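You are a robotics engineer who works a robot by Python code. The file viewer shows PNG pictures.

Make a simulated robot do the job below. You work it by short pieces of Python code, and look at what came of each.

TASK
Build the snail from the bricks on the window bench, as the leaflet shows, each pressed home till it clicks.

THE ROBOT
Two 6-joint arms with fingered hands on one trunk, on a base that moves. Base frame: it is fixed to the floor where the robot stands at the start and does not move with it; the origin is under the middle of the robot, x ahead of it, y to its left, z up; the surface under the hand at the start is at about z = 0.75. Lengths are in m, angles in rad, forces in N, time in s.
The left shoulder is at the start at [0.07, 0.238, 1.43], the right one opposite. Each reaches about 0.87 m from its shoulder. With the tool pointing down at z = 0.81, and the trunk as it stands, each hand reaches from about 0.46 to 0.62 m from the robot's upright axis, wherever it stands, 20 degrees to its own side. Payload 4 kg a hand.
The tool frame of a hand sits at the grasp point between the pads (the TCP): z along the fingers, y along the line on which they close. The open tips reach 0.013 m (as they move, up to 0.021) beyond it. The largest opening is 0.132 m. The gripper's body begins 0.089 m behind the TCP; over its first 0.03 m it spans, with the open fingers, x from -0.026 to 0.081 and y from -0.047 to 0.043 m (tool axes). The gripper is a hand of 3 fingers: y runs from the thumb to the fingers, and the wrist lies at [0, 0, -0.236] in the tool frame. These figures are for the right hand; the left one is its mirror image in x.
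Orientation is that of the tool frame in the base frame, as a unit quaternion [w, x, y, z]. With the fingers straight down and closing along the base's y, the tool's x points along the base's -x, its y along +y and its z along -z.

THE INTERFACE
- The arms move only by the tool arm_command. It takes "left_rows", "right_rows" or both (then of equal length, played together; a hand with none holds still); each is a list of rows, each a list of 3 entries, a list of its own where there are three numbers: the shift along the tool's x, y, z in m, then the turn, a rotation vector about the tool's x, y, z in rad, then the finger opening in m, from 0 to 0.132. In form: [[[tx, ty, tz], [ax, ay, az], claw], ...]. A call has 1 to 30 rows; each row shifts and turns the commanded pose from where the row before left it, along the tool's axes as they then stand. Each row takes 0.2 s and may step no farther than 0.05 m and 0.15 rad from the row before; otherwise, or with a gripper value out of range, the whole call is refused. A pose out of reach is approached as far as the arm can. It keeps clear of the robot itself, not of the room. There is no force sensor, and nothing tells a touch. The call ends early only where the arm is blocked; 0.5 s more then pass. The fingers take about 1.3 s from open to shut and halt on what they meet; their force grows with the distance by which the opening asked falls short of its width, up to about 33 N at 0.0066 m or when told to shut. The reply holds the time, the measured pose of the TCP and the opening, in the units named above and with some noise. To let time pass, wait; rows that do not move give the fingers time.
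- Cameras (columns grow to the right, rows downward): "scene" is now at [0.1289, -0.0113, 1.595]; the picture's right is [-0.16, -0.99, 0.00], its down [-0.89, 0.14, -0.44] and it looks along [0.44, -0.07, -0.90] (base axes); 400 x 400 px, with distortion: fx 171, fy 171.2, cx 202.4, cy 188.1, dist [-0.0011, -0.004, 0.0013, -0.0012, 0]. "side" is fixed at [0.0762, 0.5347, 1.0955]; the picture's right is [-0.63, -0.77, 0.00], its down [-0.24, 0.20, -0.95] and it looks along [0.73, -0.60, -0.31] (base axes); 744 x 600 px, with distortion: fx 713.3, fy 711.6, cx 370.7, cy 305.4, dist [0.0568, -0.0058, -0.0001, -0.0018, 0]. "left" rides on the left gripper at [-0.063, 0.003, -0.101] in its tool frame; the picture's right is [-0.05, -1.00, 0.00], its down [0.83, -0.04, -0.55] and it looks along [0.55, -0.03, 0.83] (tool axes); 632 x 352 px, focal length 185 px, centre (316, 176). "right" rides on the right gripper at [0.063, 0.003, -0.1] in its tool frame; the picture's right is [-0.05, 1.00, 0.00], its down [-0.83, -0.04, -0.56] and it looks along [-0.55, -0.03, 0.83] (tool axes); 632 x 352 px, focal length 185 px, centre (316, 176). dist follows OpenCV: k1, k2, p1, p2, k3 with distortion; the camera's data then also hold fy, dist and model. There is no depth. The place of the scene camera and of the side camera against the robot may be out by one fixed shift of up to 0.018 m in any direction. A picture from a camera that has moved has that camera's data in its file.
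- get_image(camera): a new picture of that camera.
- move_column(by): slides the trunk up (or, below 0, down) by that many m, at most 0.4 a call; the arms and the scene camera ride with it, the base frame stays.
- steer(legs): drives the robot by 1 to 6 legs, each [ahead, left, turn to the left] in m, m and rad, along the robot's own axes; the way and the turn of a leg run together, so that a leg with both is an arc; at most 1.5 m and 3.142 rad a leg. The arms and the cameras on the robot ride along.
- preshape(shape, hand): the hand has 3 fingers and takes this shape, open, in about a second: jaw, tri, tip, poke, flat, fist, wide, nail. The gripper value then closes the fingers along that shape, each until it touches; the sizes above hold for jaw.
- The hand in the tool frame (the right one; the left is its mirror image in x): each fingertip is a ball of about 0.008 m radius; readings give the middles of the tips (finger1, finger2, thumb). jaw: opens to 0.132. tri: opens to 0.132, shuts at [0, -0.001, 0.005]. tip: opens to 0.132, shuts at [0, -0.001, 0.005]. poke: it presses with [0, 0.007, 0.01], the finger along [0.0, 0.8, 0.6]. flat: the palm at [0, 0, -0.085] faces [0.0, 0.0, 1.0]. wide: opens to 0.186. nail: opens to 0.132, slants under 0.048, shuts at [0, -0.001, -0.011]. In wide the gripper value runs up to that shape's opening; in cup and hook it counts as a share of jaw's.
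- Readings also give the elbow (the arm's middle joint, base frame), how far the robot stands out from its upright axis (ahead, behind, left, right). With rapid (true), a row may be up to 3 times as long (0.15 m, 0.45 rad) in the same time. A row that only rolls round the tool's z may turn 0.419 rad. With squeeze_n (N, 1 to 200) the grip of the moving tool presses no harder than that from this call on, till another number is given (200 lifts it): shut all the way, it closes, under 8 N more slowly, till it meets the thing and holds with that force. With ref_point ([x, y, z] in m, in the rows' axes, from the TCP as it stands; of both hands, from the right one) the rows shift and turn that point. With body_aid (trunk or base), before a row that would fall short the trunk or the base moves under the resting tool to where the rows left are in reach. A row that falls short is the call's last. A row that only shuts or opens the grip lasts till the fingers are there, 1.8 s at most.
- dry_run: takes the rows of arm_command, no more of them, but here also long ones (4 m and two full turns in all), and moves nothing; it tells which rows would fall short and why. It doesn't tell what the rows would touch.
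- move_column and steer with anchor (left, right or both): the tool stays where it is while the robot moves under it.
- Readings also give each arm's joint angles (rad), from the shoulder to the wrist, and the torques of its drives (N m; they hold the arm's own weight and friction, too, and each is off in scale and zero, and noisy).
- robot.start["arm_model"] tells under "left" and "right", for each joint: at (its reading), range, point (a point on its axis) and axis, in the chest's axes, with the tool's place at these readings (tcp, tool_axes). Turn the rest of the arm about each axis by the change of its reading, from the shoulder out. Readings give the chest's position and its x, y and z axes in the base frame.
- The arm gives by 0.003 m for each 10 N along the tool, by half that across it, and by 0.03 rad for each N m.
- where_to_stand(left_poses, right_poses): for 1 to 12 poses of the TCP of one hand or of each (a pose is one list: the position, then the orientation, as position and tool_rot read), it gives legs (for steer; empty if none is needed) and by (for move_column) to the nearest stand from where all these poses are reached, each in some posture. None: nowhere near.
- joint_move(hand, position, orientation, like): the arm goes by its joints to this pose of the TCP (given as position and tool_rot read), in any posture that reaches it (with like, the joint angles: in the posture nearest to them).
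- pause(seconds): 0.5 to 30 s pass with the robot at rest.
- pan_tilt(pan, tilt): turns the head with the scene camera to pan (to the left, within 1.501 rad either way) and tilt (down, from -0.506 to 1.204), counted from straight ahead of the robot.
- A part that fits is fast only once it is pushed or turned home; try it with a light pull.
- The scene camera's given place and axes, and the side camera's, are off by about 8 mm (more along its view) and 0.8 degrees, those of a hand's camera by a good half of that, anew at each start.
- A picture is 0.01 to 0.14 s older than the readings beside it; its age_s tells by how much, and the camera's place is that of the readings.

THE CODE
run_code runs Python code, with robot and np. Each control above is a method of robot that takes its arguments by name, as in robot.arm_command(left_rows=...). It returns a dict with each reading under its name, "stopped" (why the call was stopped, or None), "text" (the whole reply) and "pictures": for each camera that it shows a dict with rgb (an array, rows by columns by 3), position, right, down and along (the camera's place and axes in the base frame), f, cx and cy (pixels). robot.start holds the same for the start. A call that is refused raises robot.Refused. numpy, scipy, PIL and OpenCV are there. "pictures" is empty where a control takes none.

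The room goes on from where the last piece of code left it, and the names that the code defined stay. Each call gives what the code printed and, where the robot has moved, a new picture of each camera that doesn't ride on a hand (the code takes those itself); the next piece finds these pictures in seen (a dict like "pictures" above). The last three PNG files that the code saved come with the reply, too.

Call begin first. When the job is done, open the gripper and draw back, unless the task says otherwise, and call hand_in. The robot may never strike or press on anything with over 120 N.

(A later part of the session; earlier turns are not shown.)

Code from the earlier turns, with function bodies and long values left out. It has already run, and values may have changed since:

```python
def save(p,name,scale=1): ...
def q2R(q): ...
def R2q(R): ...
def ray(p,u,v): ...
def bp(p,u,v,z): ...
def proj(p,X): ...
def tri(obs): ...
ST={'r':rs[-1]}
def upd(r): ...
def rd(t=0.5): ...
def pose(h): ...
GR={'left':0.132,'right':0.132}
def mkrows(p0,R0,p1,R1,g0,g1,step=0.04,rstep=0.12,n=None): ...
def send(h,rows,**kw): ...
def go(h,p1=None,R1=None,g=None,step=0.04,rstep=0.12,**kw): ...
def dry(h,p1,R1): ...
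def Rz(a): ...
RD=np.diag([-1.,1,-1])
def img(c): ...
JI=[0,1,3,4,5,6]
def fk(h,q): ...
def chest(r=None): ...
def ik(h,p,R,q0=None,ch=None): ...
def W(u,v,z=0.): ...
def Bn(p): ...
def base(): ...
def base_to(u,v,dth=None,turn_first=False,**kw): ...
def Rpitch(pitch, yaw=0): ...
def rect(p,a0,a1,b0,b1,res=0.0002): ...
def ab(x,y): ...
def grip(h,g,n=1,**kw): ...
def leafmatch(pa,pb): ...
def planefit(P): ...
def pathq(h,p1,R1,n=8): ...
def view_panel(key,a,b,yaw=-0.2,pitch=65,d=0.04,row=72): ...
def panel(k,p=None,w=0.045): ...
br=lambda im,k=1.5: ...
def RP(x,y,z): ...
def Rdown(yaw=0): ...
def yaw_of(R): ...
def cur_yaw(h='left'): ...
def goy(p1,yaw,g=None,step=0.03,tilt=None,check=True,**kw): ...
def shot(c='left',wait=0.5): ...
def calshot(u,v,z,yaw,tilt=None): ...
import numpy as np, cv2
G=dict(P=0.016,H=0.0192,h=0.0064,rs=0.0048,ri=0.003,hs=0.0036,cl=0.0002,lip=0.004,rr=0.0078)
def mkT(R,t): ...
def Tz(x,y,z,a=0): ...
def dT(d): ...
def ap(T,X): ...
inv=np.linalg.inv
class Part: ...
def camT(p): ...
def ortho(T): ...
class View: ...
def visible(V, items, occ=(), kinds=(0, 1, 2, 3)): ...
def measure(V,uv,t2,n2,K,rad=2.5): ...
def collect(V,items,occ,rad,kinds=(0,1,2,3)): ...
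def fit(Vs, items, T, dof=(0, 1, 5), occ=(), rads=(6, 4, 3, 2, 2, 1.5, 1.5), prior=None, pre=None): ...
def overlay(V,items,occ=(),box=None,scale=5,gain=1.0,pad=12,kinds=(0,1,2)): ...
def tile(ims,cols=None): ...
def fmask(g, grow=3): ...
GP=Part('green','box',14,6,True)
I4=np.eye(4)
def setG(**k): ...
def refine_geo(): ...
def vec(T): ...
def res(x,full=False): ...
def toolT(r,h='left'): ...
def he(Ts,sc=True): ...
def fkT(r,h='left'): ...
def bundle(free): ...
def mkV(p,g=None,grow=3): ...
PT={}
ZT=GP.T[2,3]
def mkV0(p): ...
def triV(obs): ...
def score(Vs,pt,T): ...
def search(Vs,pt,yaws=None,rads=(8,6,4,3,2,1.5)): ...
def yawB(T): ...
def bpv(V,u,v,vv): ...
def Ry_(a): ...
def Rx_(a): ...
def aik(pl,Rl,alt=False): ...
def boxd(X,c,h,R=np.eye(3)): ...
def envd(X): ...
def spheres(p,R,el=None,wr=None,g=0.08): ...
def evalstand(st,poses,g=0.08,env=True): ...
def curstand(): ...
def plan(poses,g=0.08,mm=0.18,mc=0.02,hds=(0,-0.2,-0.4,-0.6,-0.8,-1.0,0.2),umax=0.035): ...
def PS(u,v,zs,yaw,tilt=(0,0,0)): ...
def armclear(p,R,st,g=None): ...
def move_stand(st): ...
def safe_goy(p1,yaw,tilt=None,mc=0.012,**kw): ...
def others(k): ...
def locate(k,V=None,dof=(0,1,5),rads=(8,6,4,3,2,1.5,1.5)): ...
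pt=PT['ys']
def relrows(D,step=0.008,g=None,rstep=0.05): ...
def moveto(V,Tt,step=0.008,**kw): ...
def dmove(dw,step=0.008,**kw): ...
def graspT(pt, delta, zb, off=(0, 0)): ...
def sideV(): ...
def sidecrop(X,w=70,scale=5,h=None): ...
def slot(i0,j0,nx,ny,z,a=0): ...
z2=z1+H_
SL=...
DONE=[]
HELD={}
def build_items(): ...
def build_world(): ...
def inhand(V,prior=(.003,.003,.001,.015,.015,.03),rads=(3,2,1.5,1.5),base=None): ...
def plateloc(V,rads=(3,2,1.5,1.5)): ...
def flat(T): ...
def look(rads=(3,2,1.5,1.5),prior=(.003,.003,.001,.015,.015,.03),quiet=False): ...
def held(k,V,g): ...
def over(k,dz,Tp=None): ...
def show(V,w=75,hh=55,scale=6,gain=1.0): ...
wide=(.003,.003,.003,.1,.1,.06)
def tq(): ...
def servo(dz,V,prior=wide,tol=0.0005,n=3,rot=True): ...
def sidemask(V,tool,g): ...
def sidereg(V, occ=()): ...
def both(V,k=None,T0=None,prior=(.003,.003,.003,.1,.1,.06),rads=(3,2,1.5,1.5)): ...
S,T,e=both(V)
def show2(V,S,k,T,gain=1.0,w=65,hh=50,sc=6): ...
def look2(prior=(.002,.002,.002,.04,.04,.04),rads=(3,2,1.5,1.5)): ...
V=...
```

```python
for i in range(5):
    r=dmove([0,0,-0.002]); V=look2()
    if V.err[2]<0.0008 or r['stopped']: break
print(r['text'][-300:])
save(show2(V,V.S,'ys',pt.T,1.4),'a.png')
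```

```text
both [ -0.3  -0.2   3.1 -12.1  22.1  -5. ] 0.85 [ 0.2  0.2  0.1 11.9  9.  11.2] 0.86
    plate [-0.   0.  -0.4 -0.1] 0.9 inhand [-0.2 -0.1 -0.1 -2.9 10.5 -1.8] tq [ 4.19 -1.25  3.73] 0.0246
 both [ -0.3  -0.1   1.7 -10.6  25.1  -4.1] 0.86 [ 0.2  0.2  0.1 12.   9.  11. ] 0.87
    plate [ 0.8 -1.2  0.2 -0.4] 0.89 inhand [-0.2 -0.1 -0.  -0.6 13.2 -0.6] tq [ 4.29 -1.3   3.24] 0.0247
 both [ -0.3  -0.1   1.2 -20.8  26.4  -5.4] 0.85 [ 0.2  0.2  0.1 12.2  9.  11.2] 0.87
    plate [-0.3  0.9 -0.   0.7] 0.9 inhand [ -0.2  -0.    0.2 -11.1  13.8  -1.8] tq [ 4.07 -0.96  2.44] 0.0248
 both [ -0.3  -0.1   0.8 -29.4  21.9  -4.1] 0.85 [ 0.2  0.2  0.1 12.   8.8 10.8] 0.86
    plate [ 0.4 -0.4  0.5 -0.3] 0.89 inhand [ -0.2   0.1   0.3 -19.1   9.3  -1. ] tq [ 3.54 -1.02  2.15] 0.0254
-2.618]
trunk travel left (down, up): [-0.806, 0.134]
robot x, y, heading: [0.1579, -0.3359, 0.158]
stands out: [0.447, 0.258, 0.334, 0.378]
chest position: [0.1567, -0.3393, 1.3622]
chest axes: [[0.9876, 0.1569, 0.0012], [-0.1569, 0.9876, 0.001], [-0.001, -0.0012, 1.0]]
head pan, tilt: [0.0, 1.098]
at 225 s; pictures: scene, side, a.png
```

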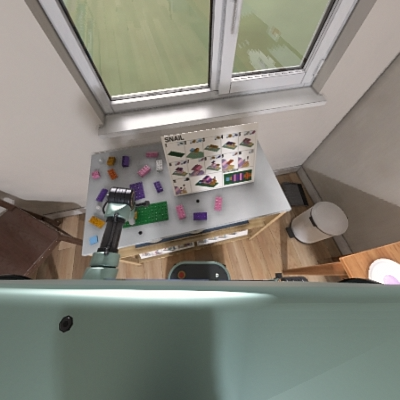

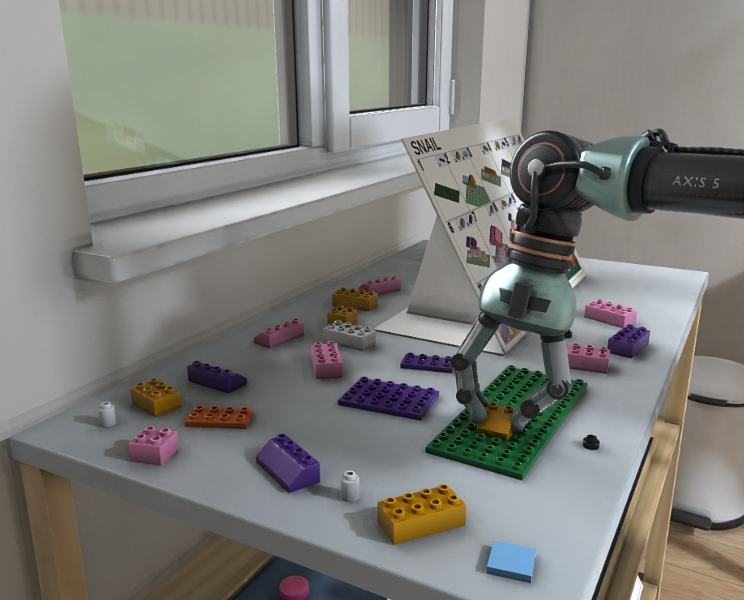

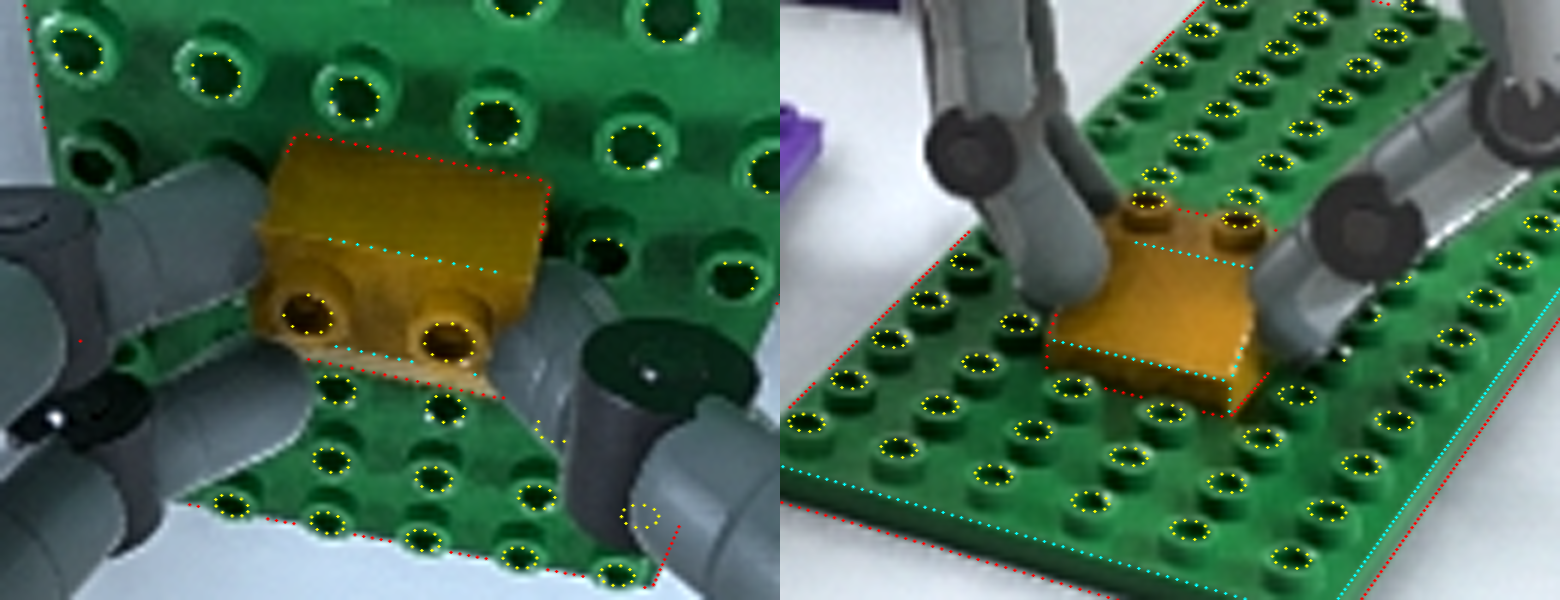

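```python
dmove([0,0,0.008],0.004); V=look2()
grip('left',0.045); dmove([0,0,0.03],0.008); HELD.clear()
def check(k,V=None,gain=1.3,quiet=False):
    V=V or mkV(shot()); pt=PT[k]
    items=[(p,t) for p,t in build_items() if p is not pt]
    Tp,info=fit([V],items,GP.T,dof=range(6),occ=[(pt,GP.T@SL[k])],rads=(4,3,2,1.5,1.5),prior=[.01,.01,.005,.01,.01,.05]); V.Tp=Tp
    d=vec(inv(GP.T)@Tp)*1000; GP.T=flat(Tp); pt.T=Tp@SL[k]; print(k,'plate',d[[0,1,2,5]].round(1),info['inl'])
    S,T,e=both(V,k,prior=(.002,.002,.003,.06,.06,.05)); V.S=S; V.err=e; V.Tk=T
    V.img=show2(V,S,k,Tp@SL[k],gain); return V
p,R=pose('left'); goy(p+[0,0,0.005],-np.pi/2)
V=check('ys'); save(V.img,'a.png')
goy(pose('left')[0]+[0,0,0.03],-np.pi/2)
ims=[]
for sh in ['fist','poke']:
    upd(robot.preshape(shape=sh,hand='left')); print(sh,ST['r']['left_fingertips'],ST['r']['left_grip_width']); ims.append(sidecrop(pose('left')[0]+[0,0,0.03],70,4))
save(tile(ims),'b.png')
```

```text
both [ -0.3  -0.2   0.9 -30.3  19.6  -4.1] 0.84 [ 0.2  0.2  0.1 12.1  9.1 11.1] 0.85
    plate [-0.8 -0.5  0.6 -3.7] 0.9 inhand [-0.1 -0.1 -0.5 -9.6 10.6 -1.5] tq [ 6.06 -0.4   6.13] 0.0248
ys plate [ 0.5 -1.2 -0.7 15.5] 0.96
 both [ -0.2   0.1   0.9 -16.9  14.2   0. ] 0.88 [ 0.2  0.2  0.1 11.   9.4  9. ] 0.87
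fist [[-0.0117, -0.0359, -0.0753], [0.0124, -0.0362, -0.0751], [0.0004, 0.0056, -0.0026]] 0.0
poke [[-0.0114, -0.0157, -0.043], [0.0125, -0.0147, -0.0444], [-0.0002, 0.0407, -0.0213]] 0.0
at 234 s; pictures: scene, side, a.png, b.png
```

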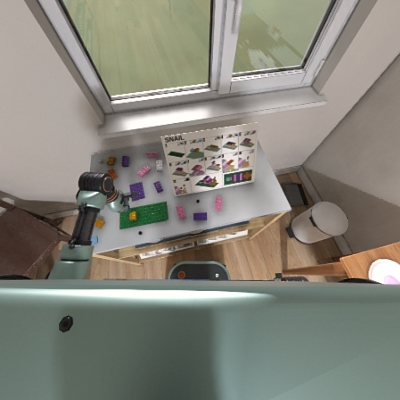

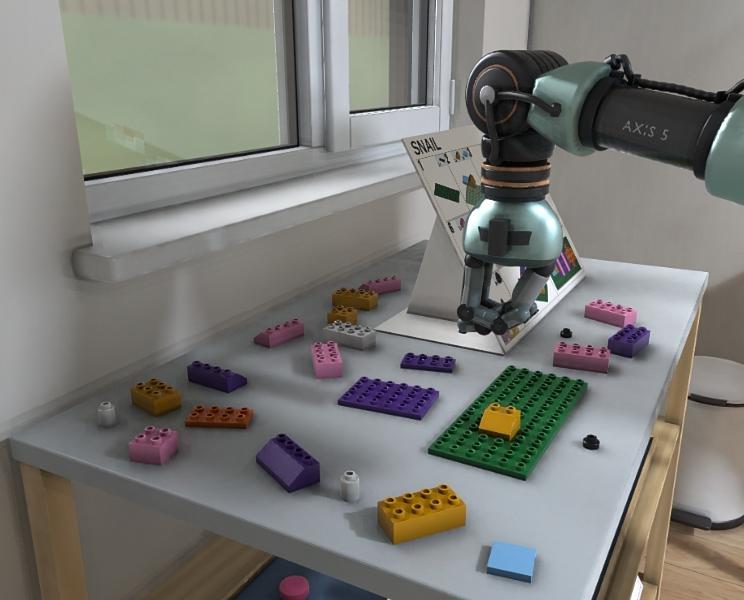

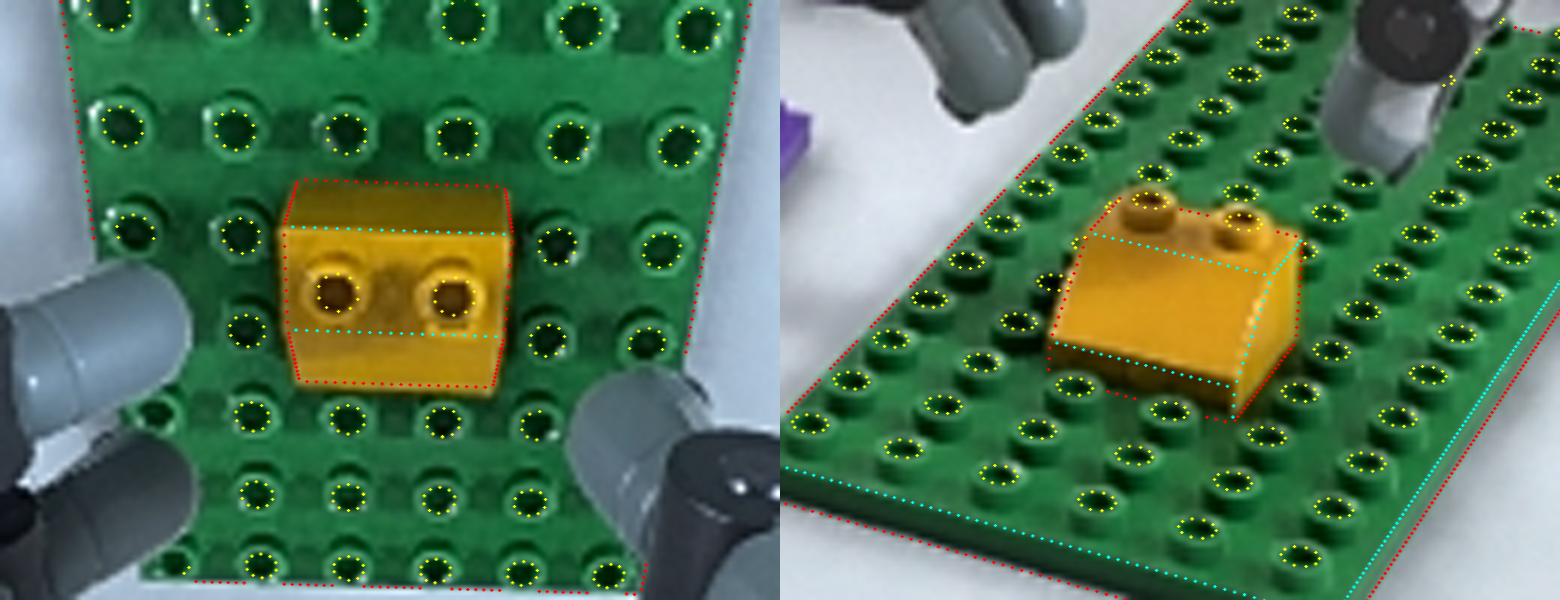

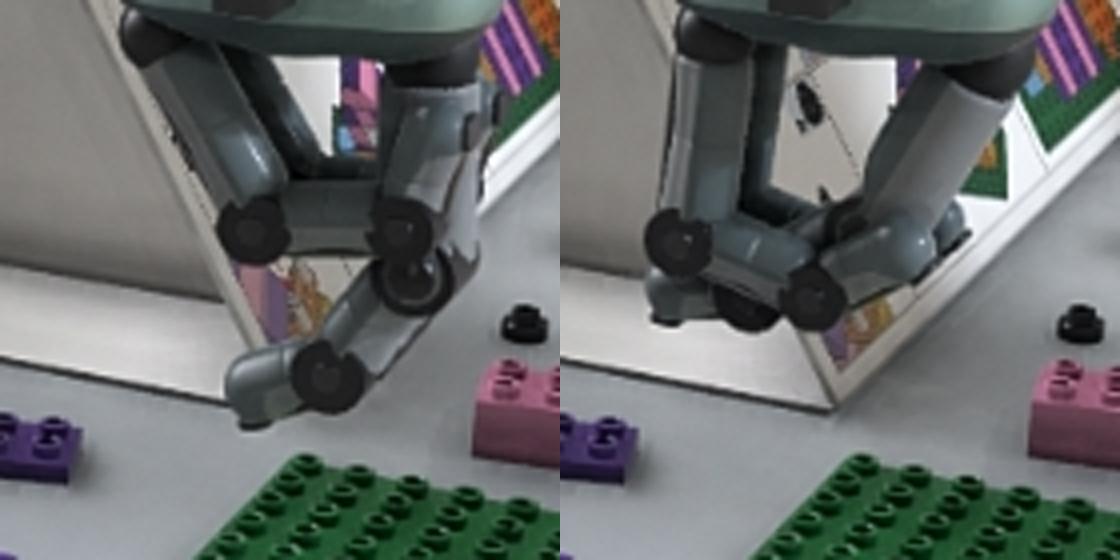

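```python
upd(robot.preshape(shape='jaw',hand='left')); GR['left']=0.132; print(ST['r']['left_fingertips'])
grip('left',0.004,squeeze_n=200); print(ST['r']['left_fingertips'])
DONE.append('ys')
def force():
    r=ST['r']; q=r['left_joint angles']; pp,RR,pts,axs=fk('left',q); Jz=np.cross(axs,pp-pts)[:,2]
    return tq()[JI][:3],Jz[:3]
def fest(t0):
    t,J=force(); return float(J@(t0-t)/(J@J))
def plateyaw(): return yawB(GP.T)
def pressT(x,y,ztop,delta,Tp=None):
    # tool pose with the fingertips' undersides at plate height ztop, TCP over plate point x,y
    return (GP.T if Tp is None else Tp)@mkT(Rz(delta)@RD,[x,y,ztop+0.0128])
def press(x,y,ztop,yawk,depth=0.016,hover=0.012,step=0.004,verbose=True,approach=True):
    # yawk: tool yaw in quarter turns against the bench
    delta=yawk*np.pi/2+np.pi/2; yw=plateyaw()+delta
    Tt=pressT(x,y,ztop+hover,delta)
    if approach: safe_goy(Tt[:3,3],yw,step=0.02)
    V=look(quiet=True); moveto(V,pressT(x,y,ztop+0.004,delta,V.Tp),step=0.005); V=look(quiet=True)
    e=inv(V.Tp)@V.tool; t0=force()[0]
    moveto(V,pressT(x,y,ztop,delta,V.Tp),step=0.005)
    d=0;log=[]
    while d<depth-1e-6:
        s=min(step,depth-d); r=dmove([0,0,-s],0.002); d+=s
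        if verbose or d>=depth-1e-6:
            V=look(quiet=True); c=(inv(V.Tp)@V.tool)[:3,3]-[x,y,ztop+0.0128]; tips=np.array(ST['r']['left_fingertips'])
            print('  d',round(d*1000,1),'tcp',(c*1000).round(1),'F',round(fest(t0),1),'tips y',(tips[:,1]*1000).round(1),'z',(tips[:,2]*1000).round(1))
        if r['stopped']: break
    V.side=sidecrop(V.tool[:3,3],55,6)
    dmove([0,0,d],0.004); dmove([0,0,hover],0.006)
    return V
xs=SL['ys'][0,3]
V=press(xs+0.007+0.010,0,z2+G['hs'],-2,depth=0.016)
save(tile([V.side,cv2.resize(V.p['rgb'][100:210,240:390],None,fx=6,fy=6,interpolation=cv2.INTER_CUBIC)]),'a.png')
```

```text
[[-0.0124, 0.0608, 0.0092], [0.0121, 0.0623, 0.0096], [0.0, -0.0618, 0.0092]]
[[-0.0118, 0.0054, 0.003], [0.0128, 0.0052, 0.0032], [0.0005, -0.005, 0.0011]]
  d 4.0 tcp [ 0.4 -0.2  0.2] F 7.0 tips y [ 9.8 10.5 -9.6] z [5.4 4.5 3.7]
  d 8.0 tcp [ 0.  -0.2  0.1] F 14.4 tips y [ 9.8 10.5 -9.5] z [5.4 4.5 3.8]
  d 12.0 tcp [-0.1 -0.1  0. ] F 19.9 tips y [ 9.8 10.5 -9.5] z [5.4 4.5 3.8]
  d 16.0 tcp [-0.5 -0.1 -0.5] F 25.9 tips y [ 9.8 10.5 -9.8] z [5.4 4.5 3.3]
at 254 s; pictures: scene, side, a.png
```

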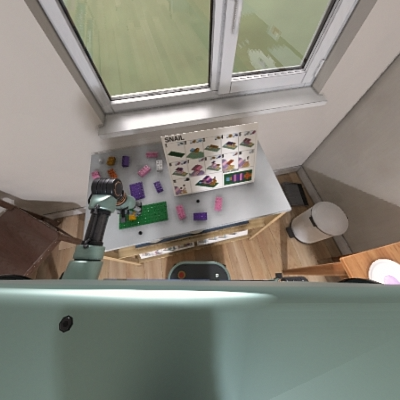

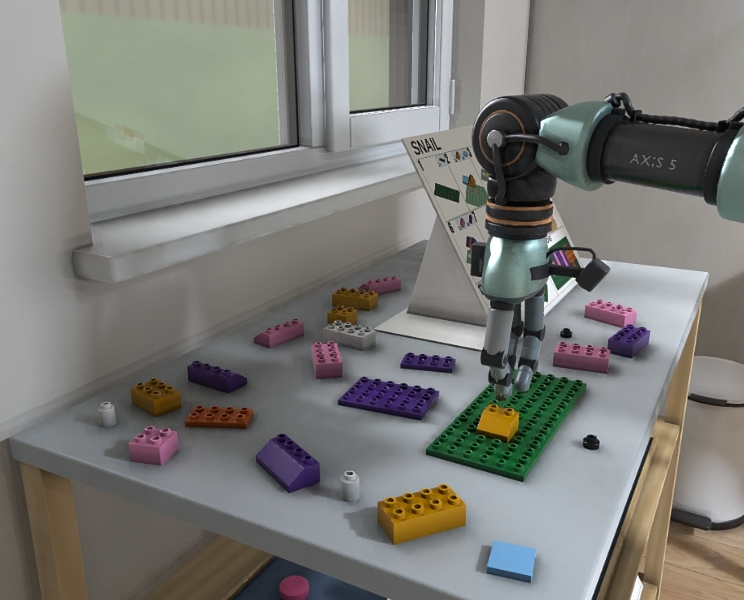

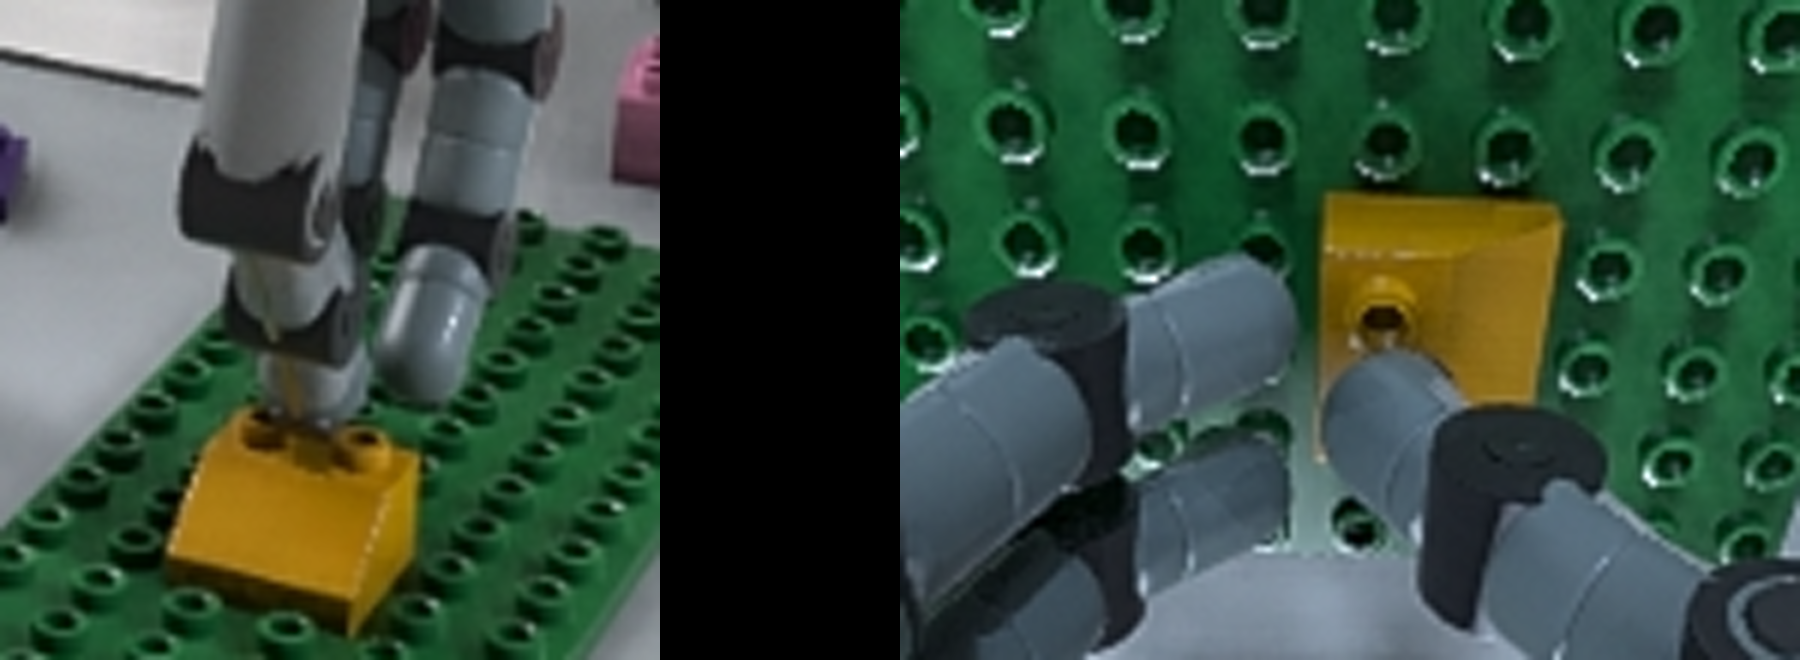

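```python
grip('left',0.06)
V=check('ys'); a=V.img
goy(ap(GP.T,np.array([[xs,0,0.058]]))[0],-np.pi/2)
V=check('ys'); save(np.vstack([a,V.img]),'a.png')
```

```text
ys plate [-3.7  0.8  0.1 -2.9] 0.9
 both [-0.1 -0.1  0.4  5.2  6.1  4. ] 0.92 [ 0.1  0.2  0.2 11.3  9.9  7.4] 0.89
ys plate [0.5 0.6 0.2 0.9] 0.96
 both [-0.2  0.1  0.4  6.8 12.6 -2.3] 0.88 [ 0.2  0.2  0.1 11.   9.4  8.9] 0.88
at 259 s; pictures: scene, side, a.png
```

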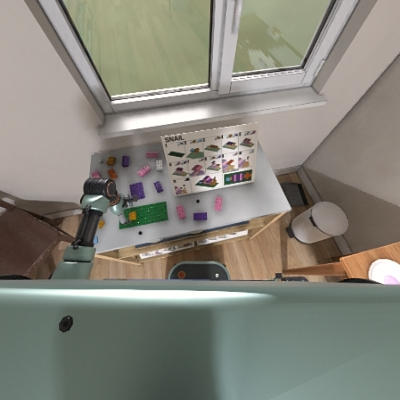

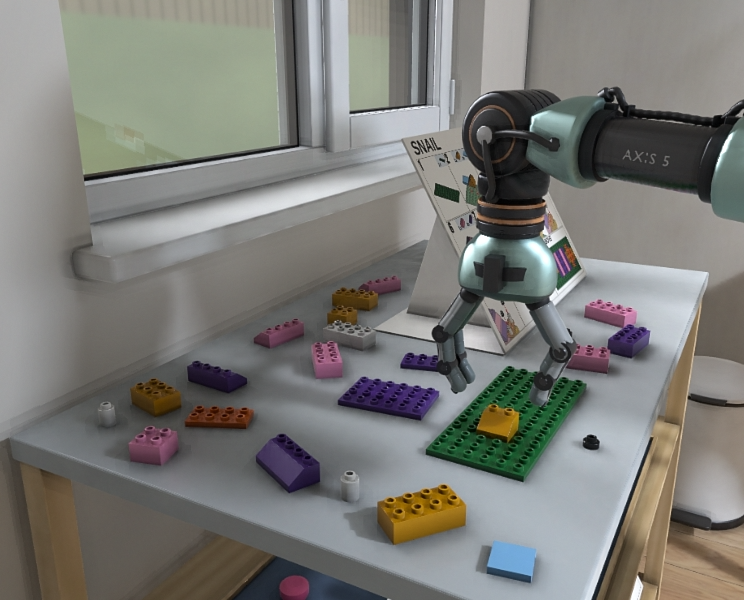

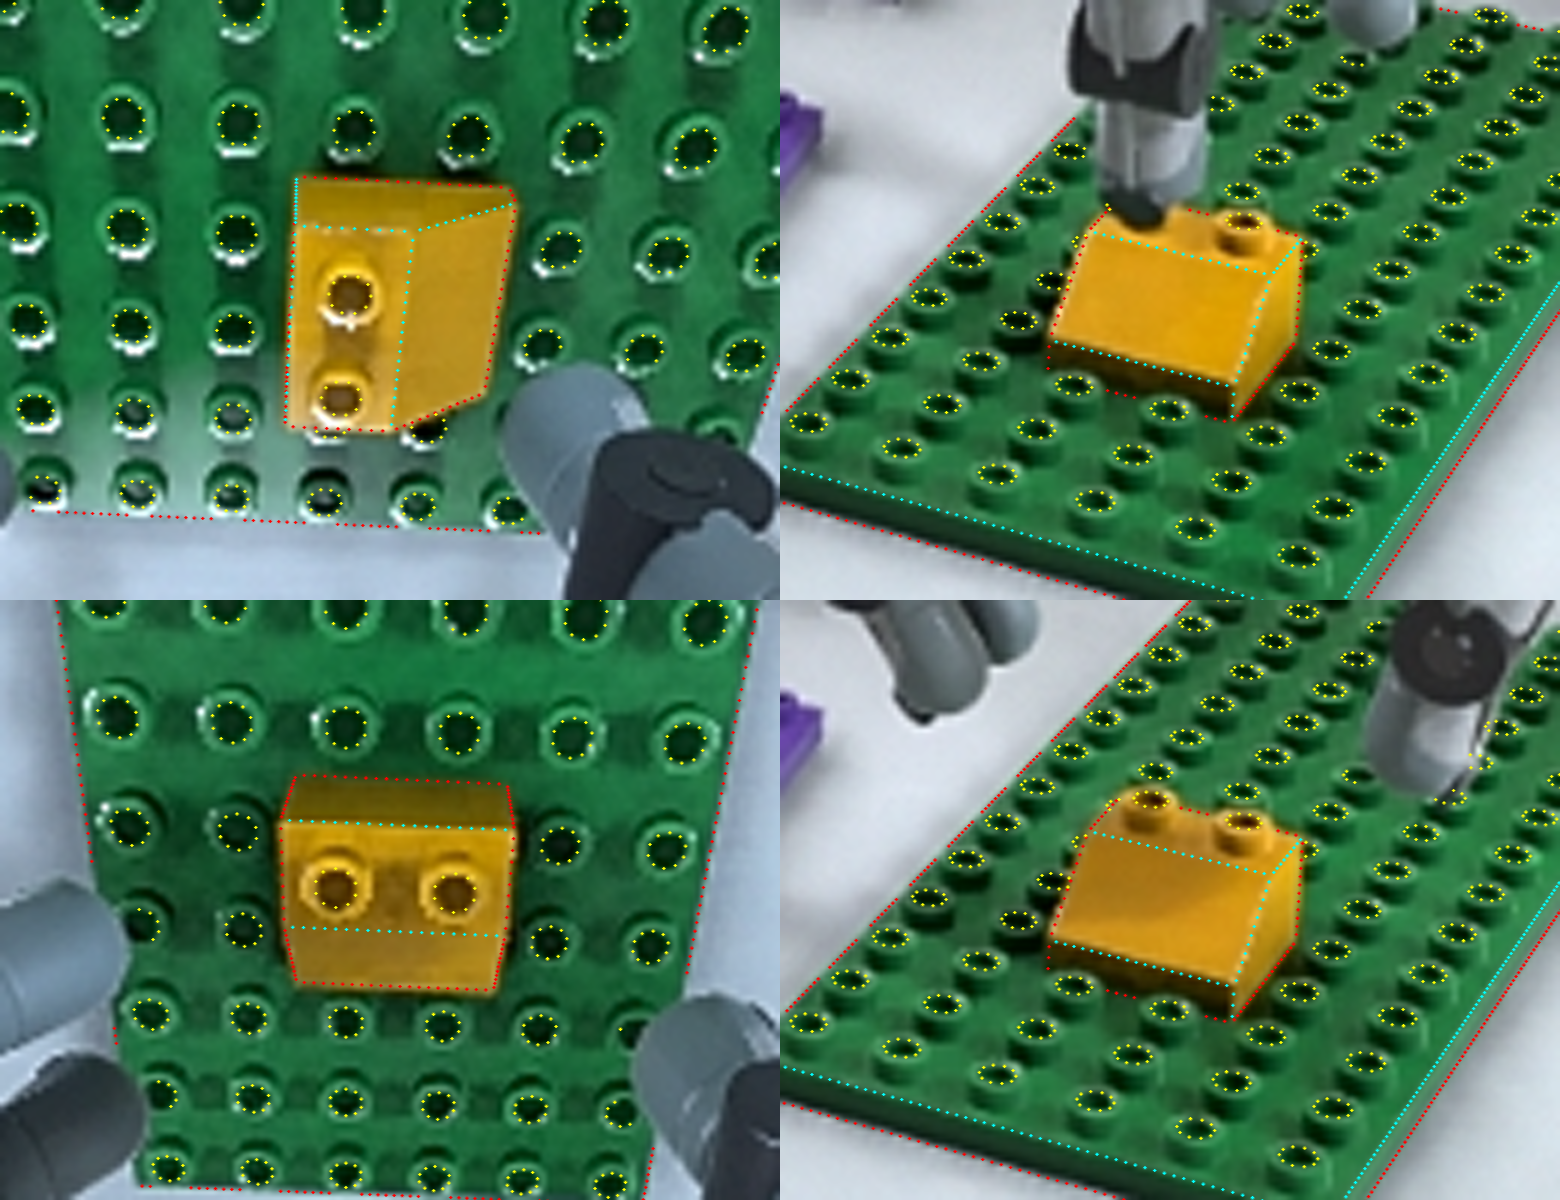

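```python
grip('left',0.004)
V=press(xs+0.0055+0.010,0,z2+G['hs'],-2,depth=0.024,step=0.006)
grip('left',0.06)
V=check('ys')
goy(ap(GP.T,np.array([[xs,0,0.058]]))[0],-np.pi/2)
V=check('ys')
```

```text
d 6.0 tcp [ 0.4 -0.2 -3.4] F 4.9 tips y [ 10.2   9.8 -10.9] z [5.1 5.2 4.5]
  d 12.0 tcp [-0.6 -0.1 -4.3] F 11.0 tips y [ 10.2   9.8 -10. ] z [5.1 5.2 3. ]
  d 18.0 tcp [-0.1 -0.1 -4.6] F 22.1 tips y [ 10.2   9.8 -10. ] z [5.1 5.2 3. ]
  d 24.0 tcp [-0.8 -0.  -4.8] F 30.6 tips y [ 10.2   9.8 -10. ] z [5.1 5.2 3. ]
ys plate [ 0.2 -0.8  1.1  0. ] 0.88
 both [-0.3 -0.1  0.4  5.9 18.5  6. ] 0.9 [ 0.2  0.2  0.2 11.5 11.3  8.3] 0.89
ys plate [-1.   0.7 -0.6 -2.5] 0.95
 both [-0.3 -0.   0.4  4.1 13.7 -0.1] 0.88 [ 0.2  0.2  0.1 11.2  9.2  8.8] 0.87
at 280 s; pictures: scene, side
```

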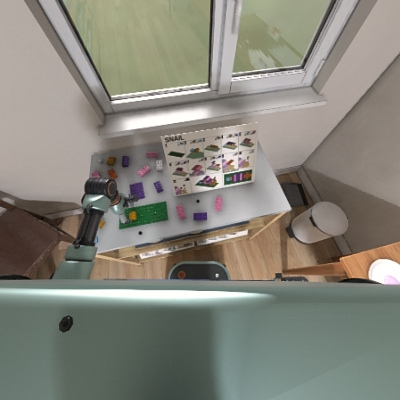

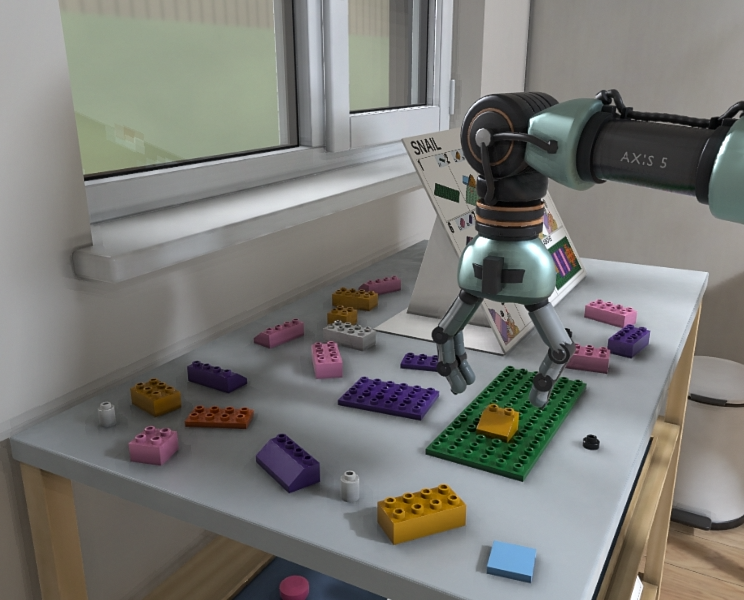

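```python
def lift(z=0.86):
    p=pose('left')[0]
    if p[2]<z-0.003: safe_goy(np.r_[p[:2],z],cur_yaw(),step=0.02)
def shape(s,g):
    upd(robot.preshape(shape=s,hand='left')); GR['left']=0.132; grip('left',g)
lift()
pl=plan(PS(0.391,0.03,[0.755,0.86],-2.93)+PS(0.391,0.03,[0.78],-1.4)+PS(0.47,-0.11,[0.77,0.86],-1.57)+PS(0.47,-0.11,[0.77],-3.14)); print(pl)
move_stand(pl[0])
shape('nail',0.042)
safe_goy(W(0.391,0.03,0.80),-1.3)
a=sidecrop(pose('left')[0]+[0,0,0.015],65,6,45); print(ST['r']['left_fingertips'])
shape('jaw',0.042); b=sidecrop(pose('left')[0]+[0,0,0.015],65,6,45); print(ST['r']['left_fingertips'])
save(tile([a,b]),'a.png')
```

```text
(array([ 0.0314, -0.3699, -0.197 ,  1.3614]), np.float64(0.2614107693525425), np.float64(0.18180123461762376))
stand [ 0.0314 -0.3699 -0.197   1.3614] tcp [ 0.4683 -0.1446  0.8616]
[[-0.0122, 0.029, -0.0108], [0.0116, 0.0287, -0.0113], [0.0003, -0.0299, -0.0119]]
[[-0.012, 0.0292, 0.0047], [0.0123, 0.0284, 0.0049], [-0.0001, -0.0299, 0.0042]]
at 291 s; pictures: scene, side, a.png
```

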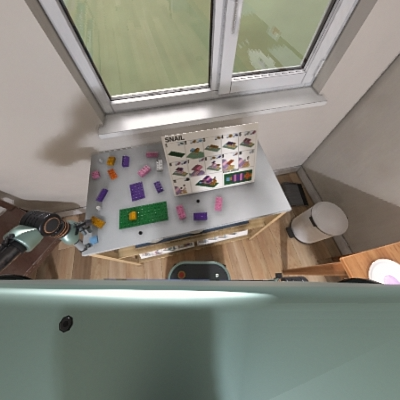

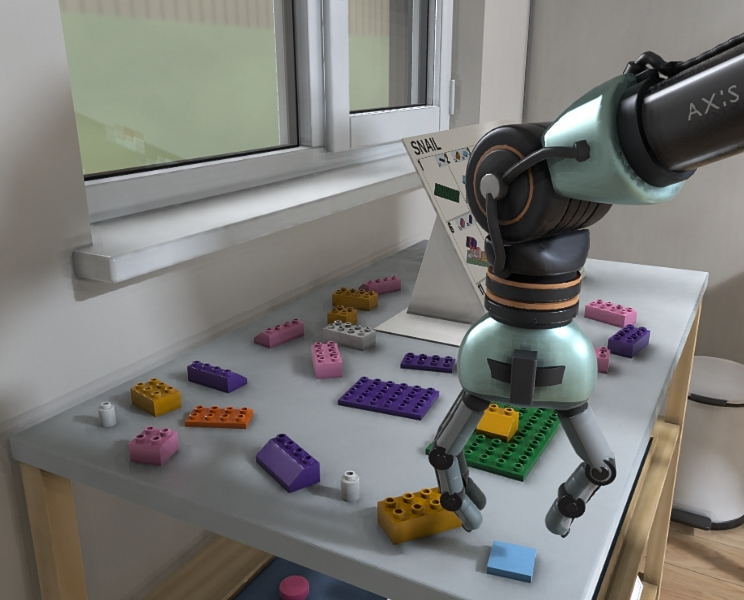

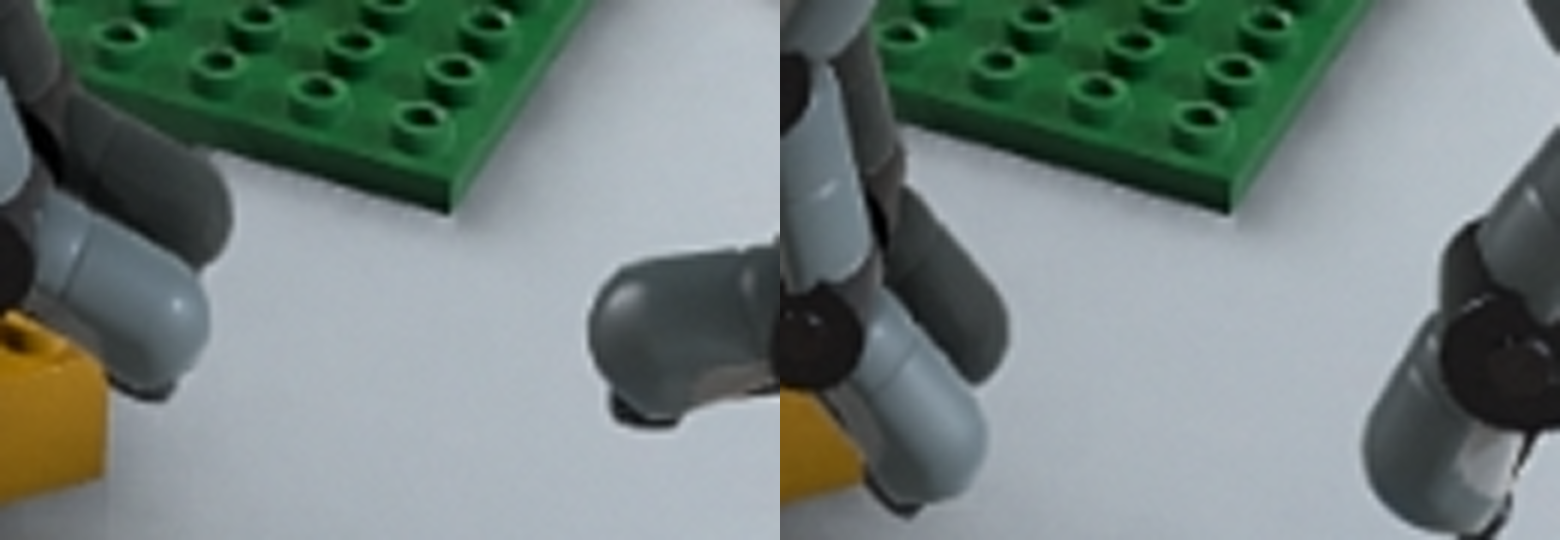

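```python
def nmask(g,grow=3):
    m=np.zeros((352,632),np.uint8); a=(g-0.031)*1750/2
    for f in [[(274-a,165,15),(228-a,164,17),(175-a*.8,195,26),(170,310,50)],[(273-a*.85,195,13),(240-a*.85,198,14),(205-a*.7,225,16),(205,310,30)],[(345+a*.93,184,14),(385+a,188,18),(428+a*.8,222,26),(408,325,44)]]:
        c=np.array(f,float)
        for p,q in zip(c[:-1],c[1:]):
            for s in np.linspace(0,1,25):
                x=p+(q-p)*s; cv2.circle(m,(int(x[0]),int(x[1])),int(x[2]+grow),1,-1)
    m[308:,90:470]=1; return m>0
_mkV=mkV
def mkV(p,g=None,grow=3):
    V=_mkV(p,g,grow); w=p['r']['left_grip_width'] if g is None else g
    if p['r']['left_shape']=='nail' and w<0.055: V.mask=nmask(w,grow)
    return V
shape('nail',0.042)
pt=PT['tile']; yw=yawB(pt.T)-np.pi
safe_goy(pt.T[:3,3]+[0,0,0.04],yw)
V=locate('tile')
def nailT(pt,delta,dz=0): return pt.T@mkT(Rz(delta)@RD,[0,0,-0.0015+dz])
moveto(V,nailT(pt,np.pi,0.012)); V=locate('tile',rads=(3,2,1.5,1.5)); print(vec(inv(V.tool)@nailT(pt,np.pi))*1000)
t0=force()[0]
moveto(V,nailT(pt,np.pi,0.002),step=0.004)
for i in range(3):
    V=mkV(shot()); print('tcp over table',(V.tool[2,3]-ZT)*1000,fest(t0)); 
    if i<2: dmove([0,0,-0.0015])
V=locate('tile',V,rads=(3,2,1.5,1.5))
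a=overlay(V,[(pt,pt.T)],scale=6,box=[240,130,380,230])
print(grip('left',0.0,squeeze_n=5),ST['r']['left_fingertips'])
V=mkV(shot(),0.031); b=overlay(V,[(pt,pt.T)],scale=6,box=[240,130,380,230])
save(tile([a,b]),'a.png'); save(sidecrop(pt.T[:3,3]+[0,0,0.01],60,6,45),'b.png')
```

```text
tile moved [ 0.2  0.5  0.   0.   0.  -0.5] 106 0.94 0.09
tile moved [ 1.3 -0.8  0.   0.   0.  -0.6] 106 0.93 0.26
[ 0.7629  0.9235 12.5939  2.4365  0.578  -0.055 ]
tcp over table 0.10942337112473943 -0.6956618213607534
tcp over table -0.9180743242127587 -0.18320490934093003
tcp over table -3.8216471417339415 1.4928942269302024
tile moved [-1.5  1.   0.   0.   0.   1.3] 101 0.97 0.14
0.0287 [[-0.0114, 0.0219, -0.011], [0.0112, 0.0215, -0.0116], [-0.0002, -0.024, -0.0131]]
at 305 s; pictures: scene, side, a.png, b.png
```

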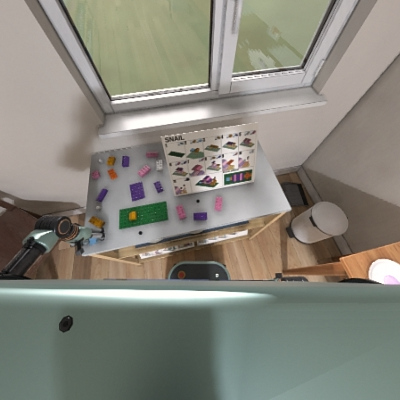

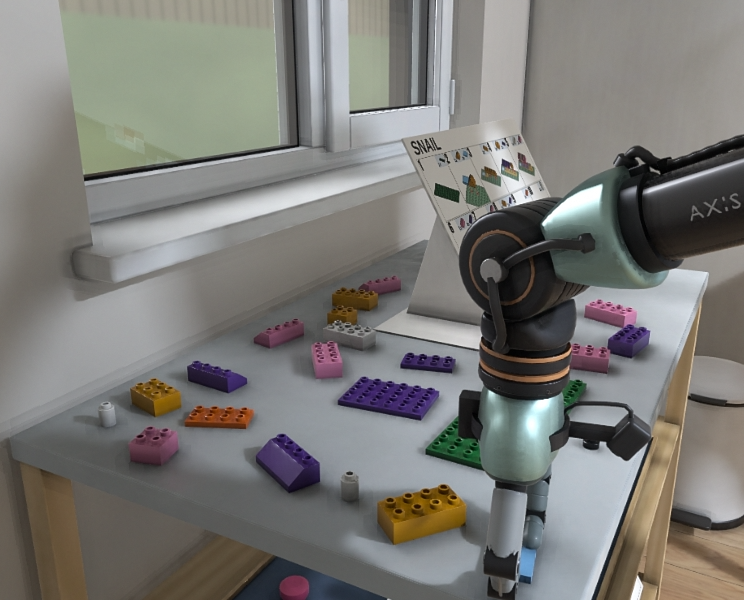

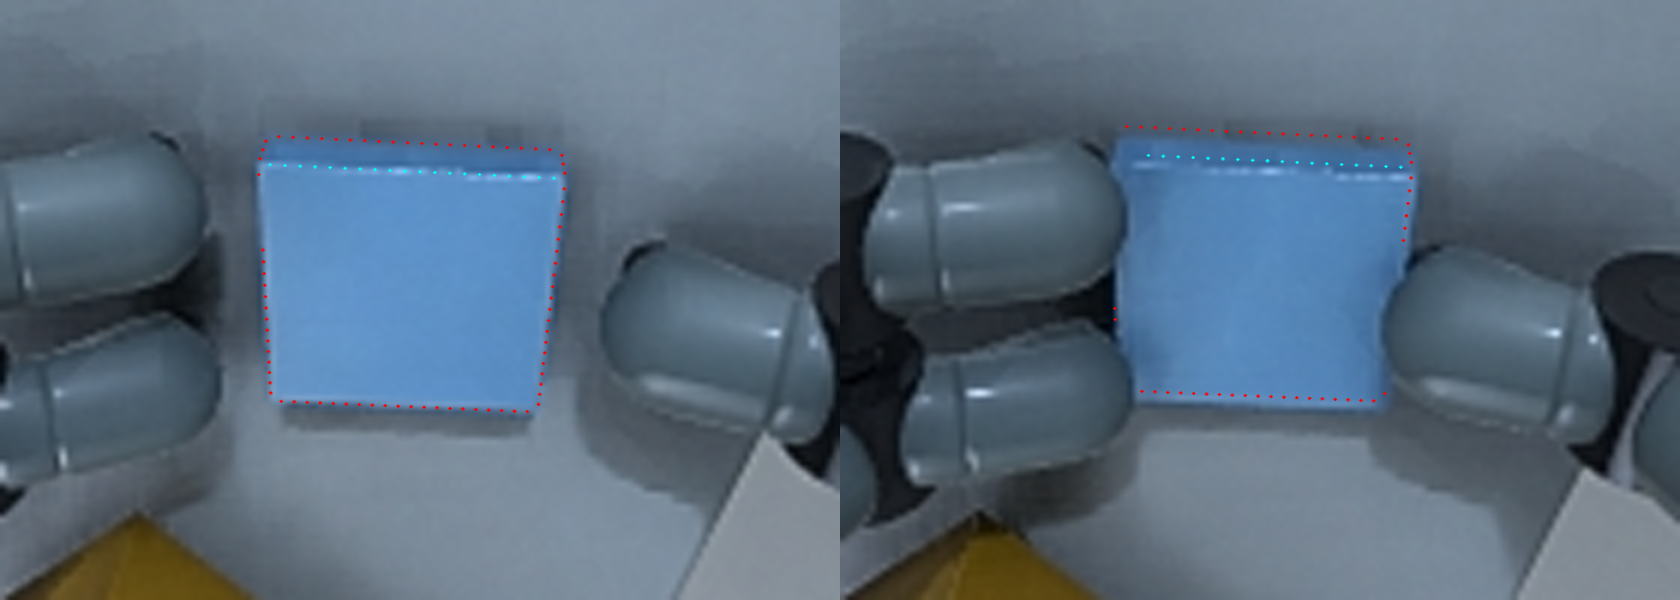

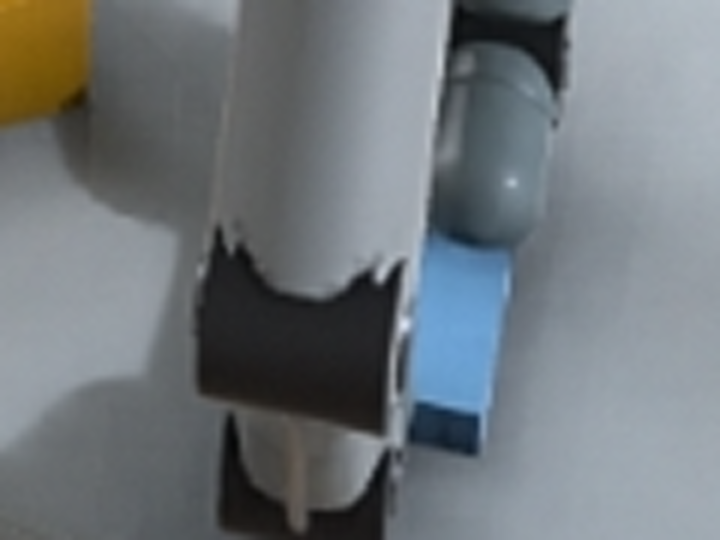

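```python
V=locate('tile',V,rads=(3,2,1.5,1.5)); held('tile',V,0.029); print(vec(HELD['T0'])*1000)
dmove([0,0,0.006],0.006); V=mkV(shot(),0.029); print(inhand(V,(.003,.003,.001,.05,.05,.03)),ST['r']['left_grip_width'])
send('left',[[[0,0,0],[0,0,0],0.0]]*10); V=mkV(shot(),0.029); print(inhand(V,(.003,.003,.001,.05,.05,.03)),ST['r']['left_grip_width'],ST['r']['left_fingertips'])
save(tile([overlay(V,[(pt,pt.T)],scale=6,box=[240,130,380,230]),sidecrop(pt.T[:3,3]+[0,0,0.01],50,6,45)]),'a.png')
```

```text
tile moved [ 1.2  0.6  0.   0.   0.  -2.8] 72 0.93 0.18
[    0.2711    -1.4859    -2.6124 -3139.7479    -1.2978     0.9869]
(array([-1.1147, -0.0199, -0.8196, -5.9945, 14.4934,  8.6208]), 0.93, 0.17) 0.0238
(array([-1.1321, -0.0225, -0.8054, -7.4075, 13.7267,  8.2059]), 0.94, 0.19) 0.0238 [[-0.0115, 0.0199, -0.011], [0.0116, 0.019, -0.0111], [0.0008, -0.0222, -0.0116]]
at 309 s; pictures: scene, side, a.png
```

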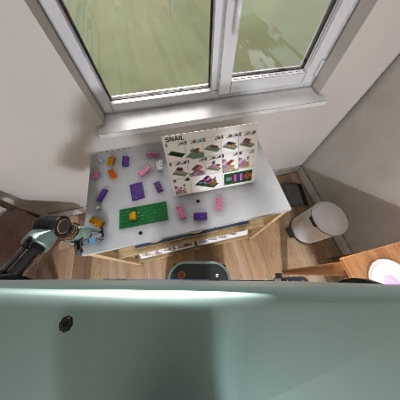

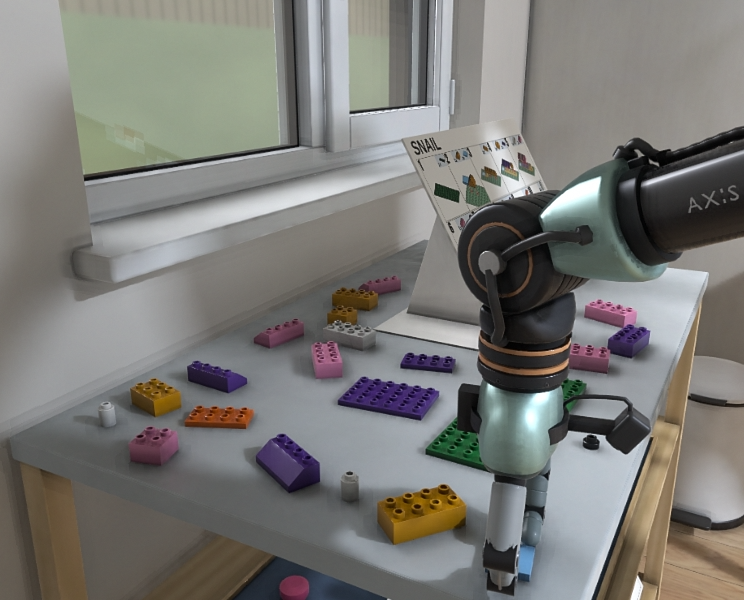

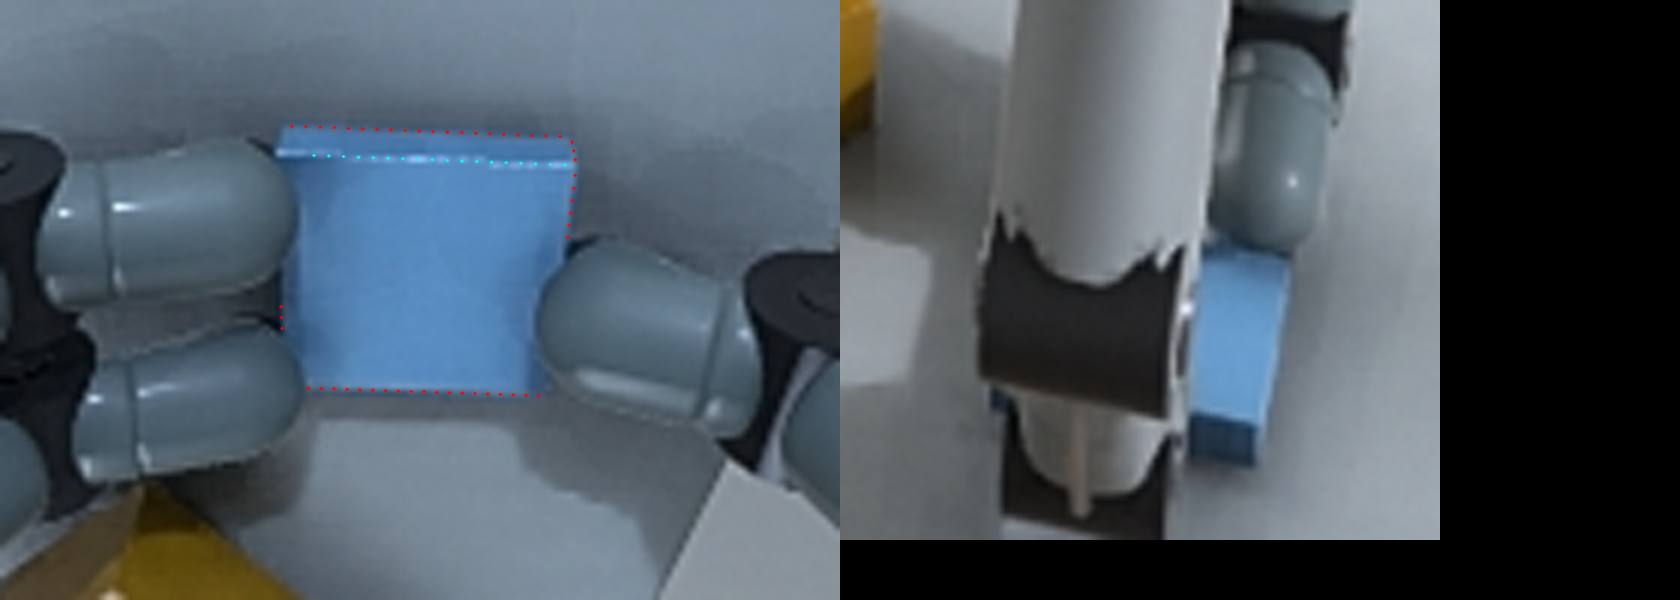

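```python
dmove([0,0,0.008],0.008); V=mkV(shot(),0.026); print(inhand(V,(.003,.003,.002,.05,.05,.03)),ST['r']['left_grip_width'])
save(tile([overlay(V,[(pt,pt.T)],scale=6,box=[240,130,380,230]),sidecrop(pt.T[:3,3]+[0,0,0.01],50,6,45)]),'a.png')
```

```text
(array([-1.169 , -0.0975, -0.6992, -4.7441, 29.7108,  2.7654]), 1.0, 0.12) 0.0238
at 310 s; pictures: scene, side, a.png
```

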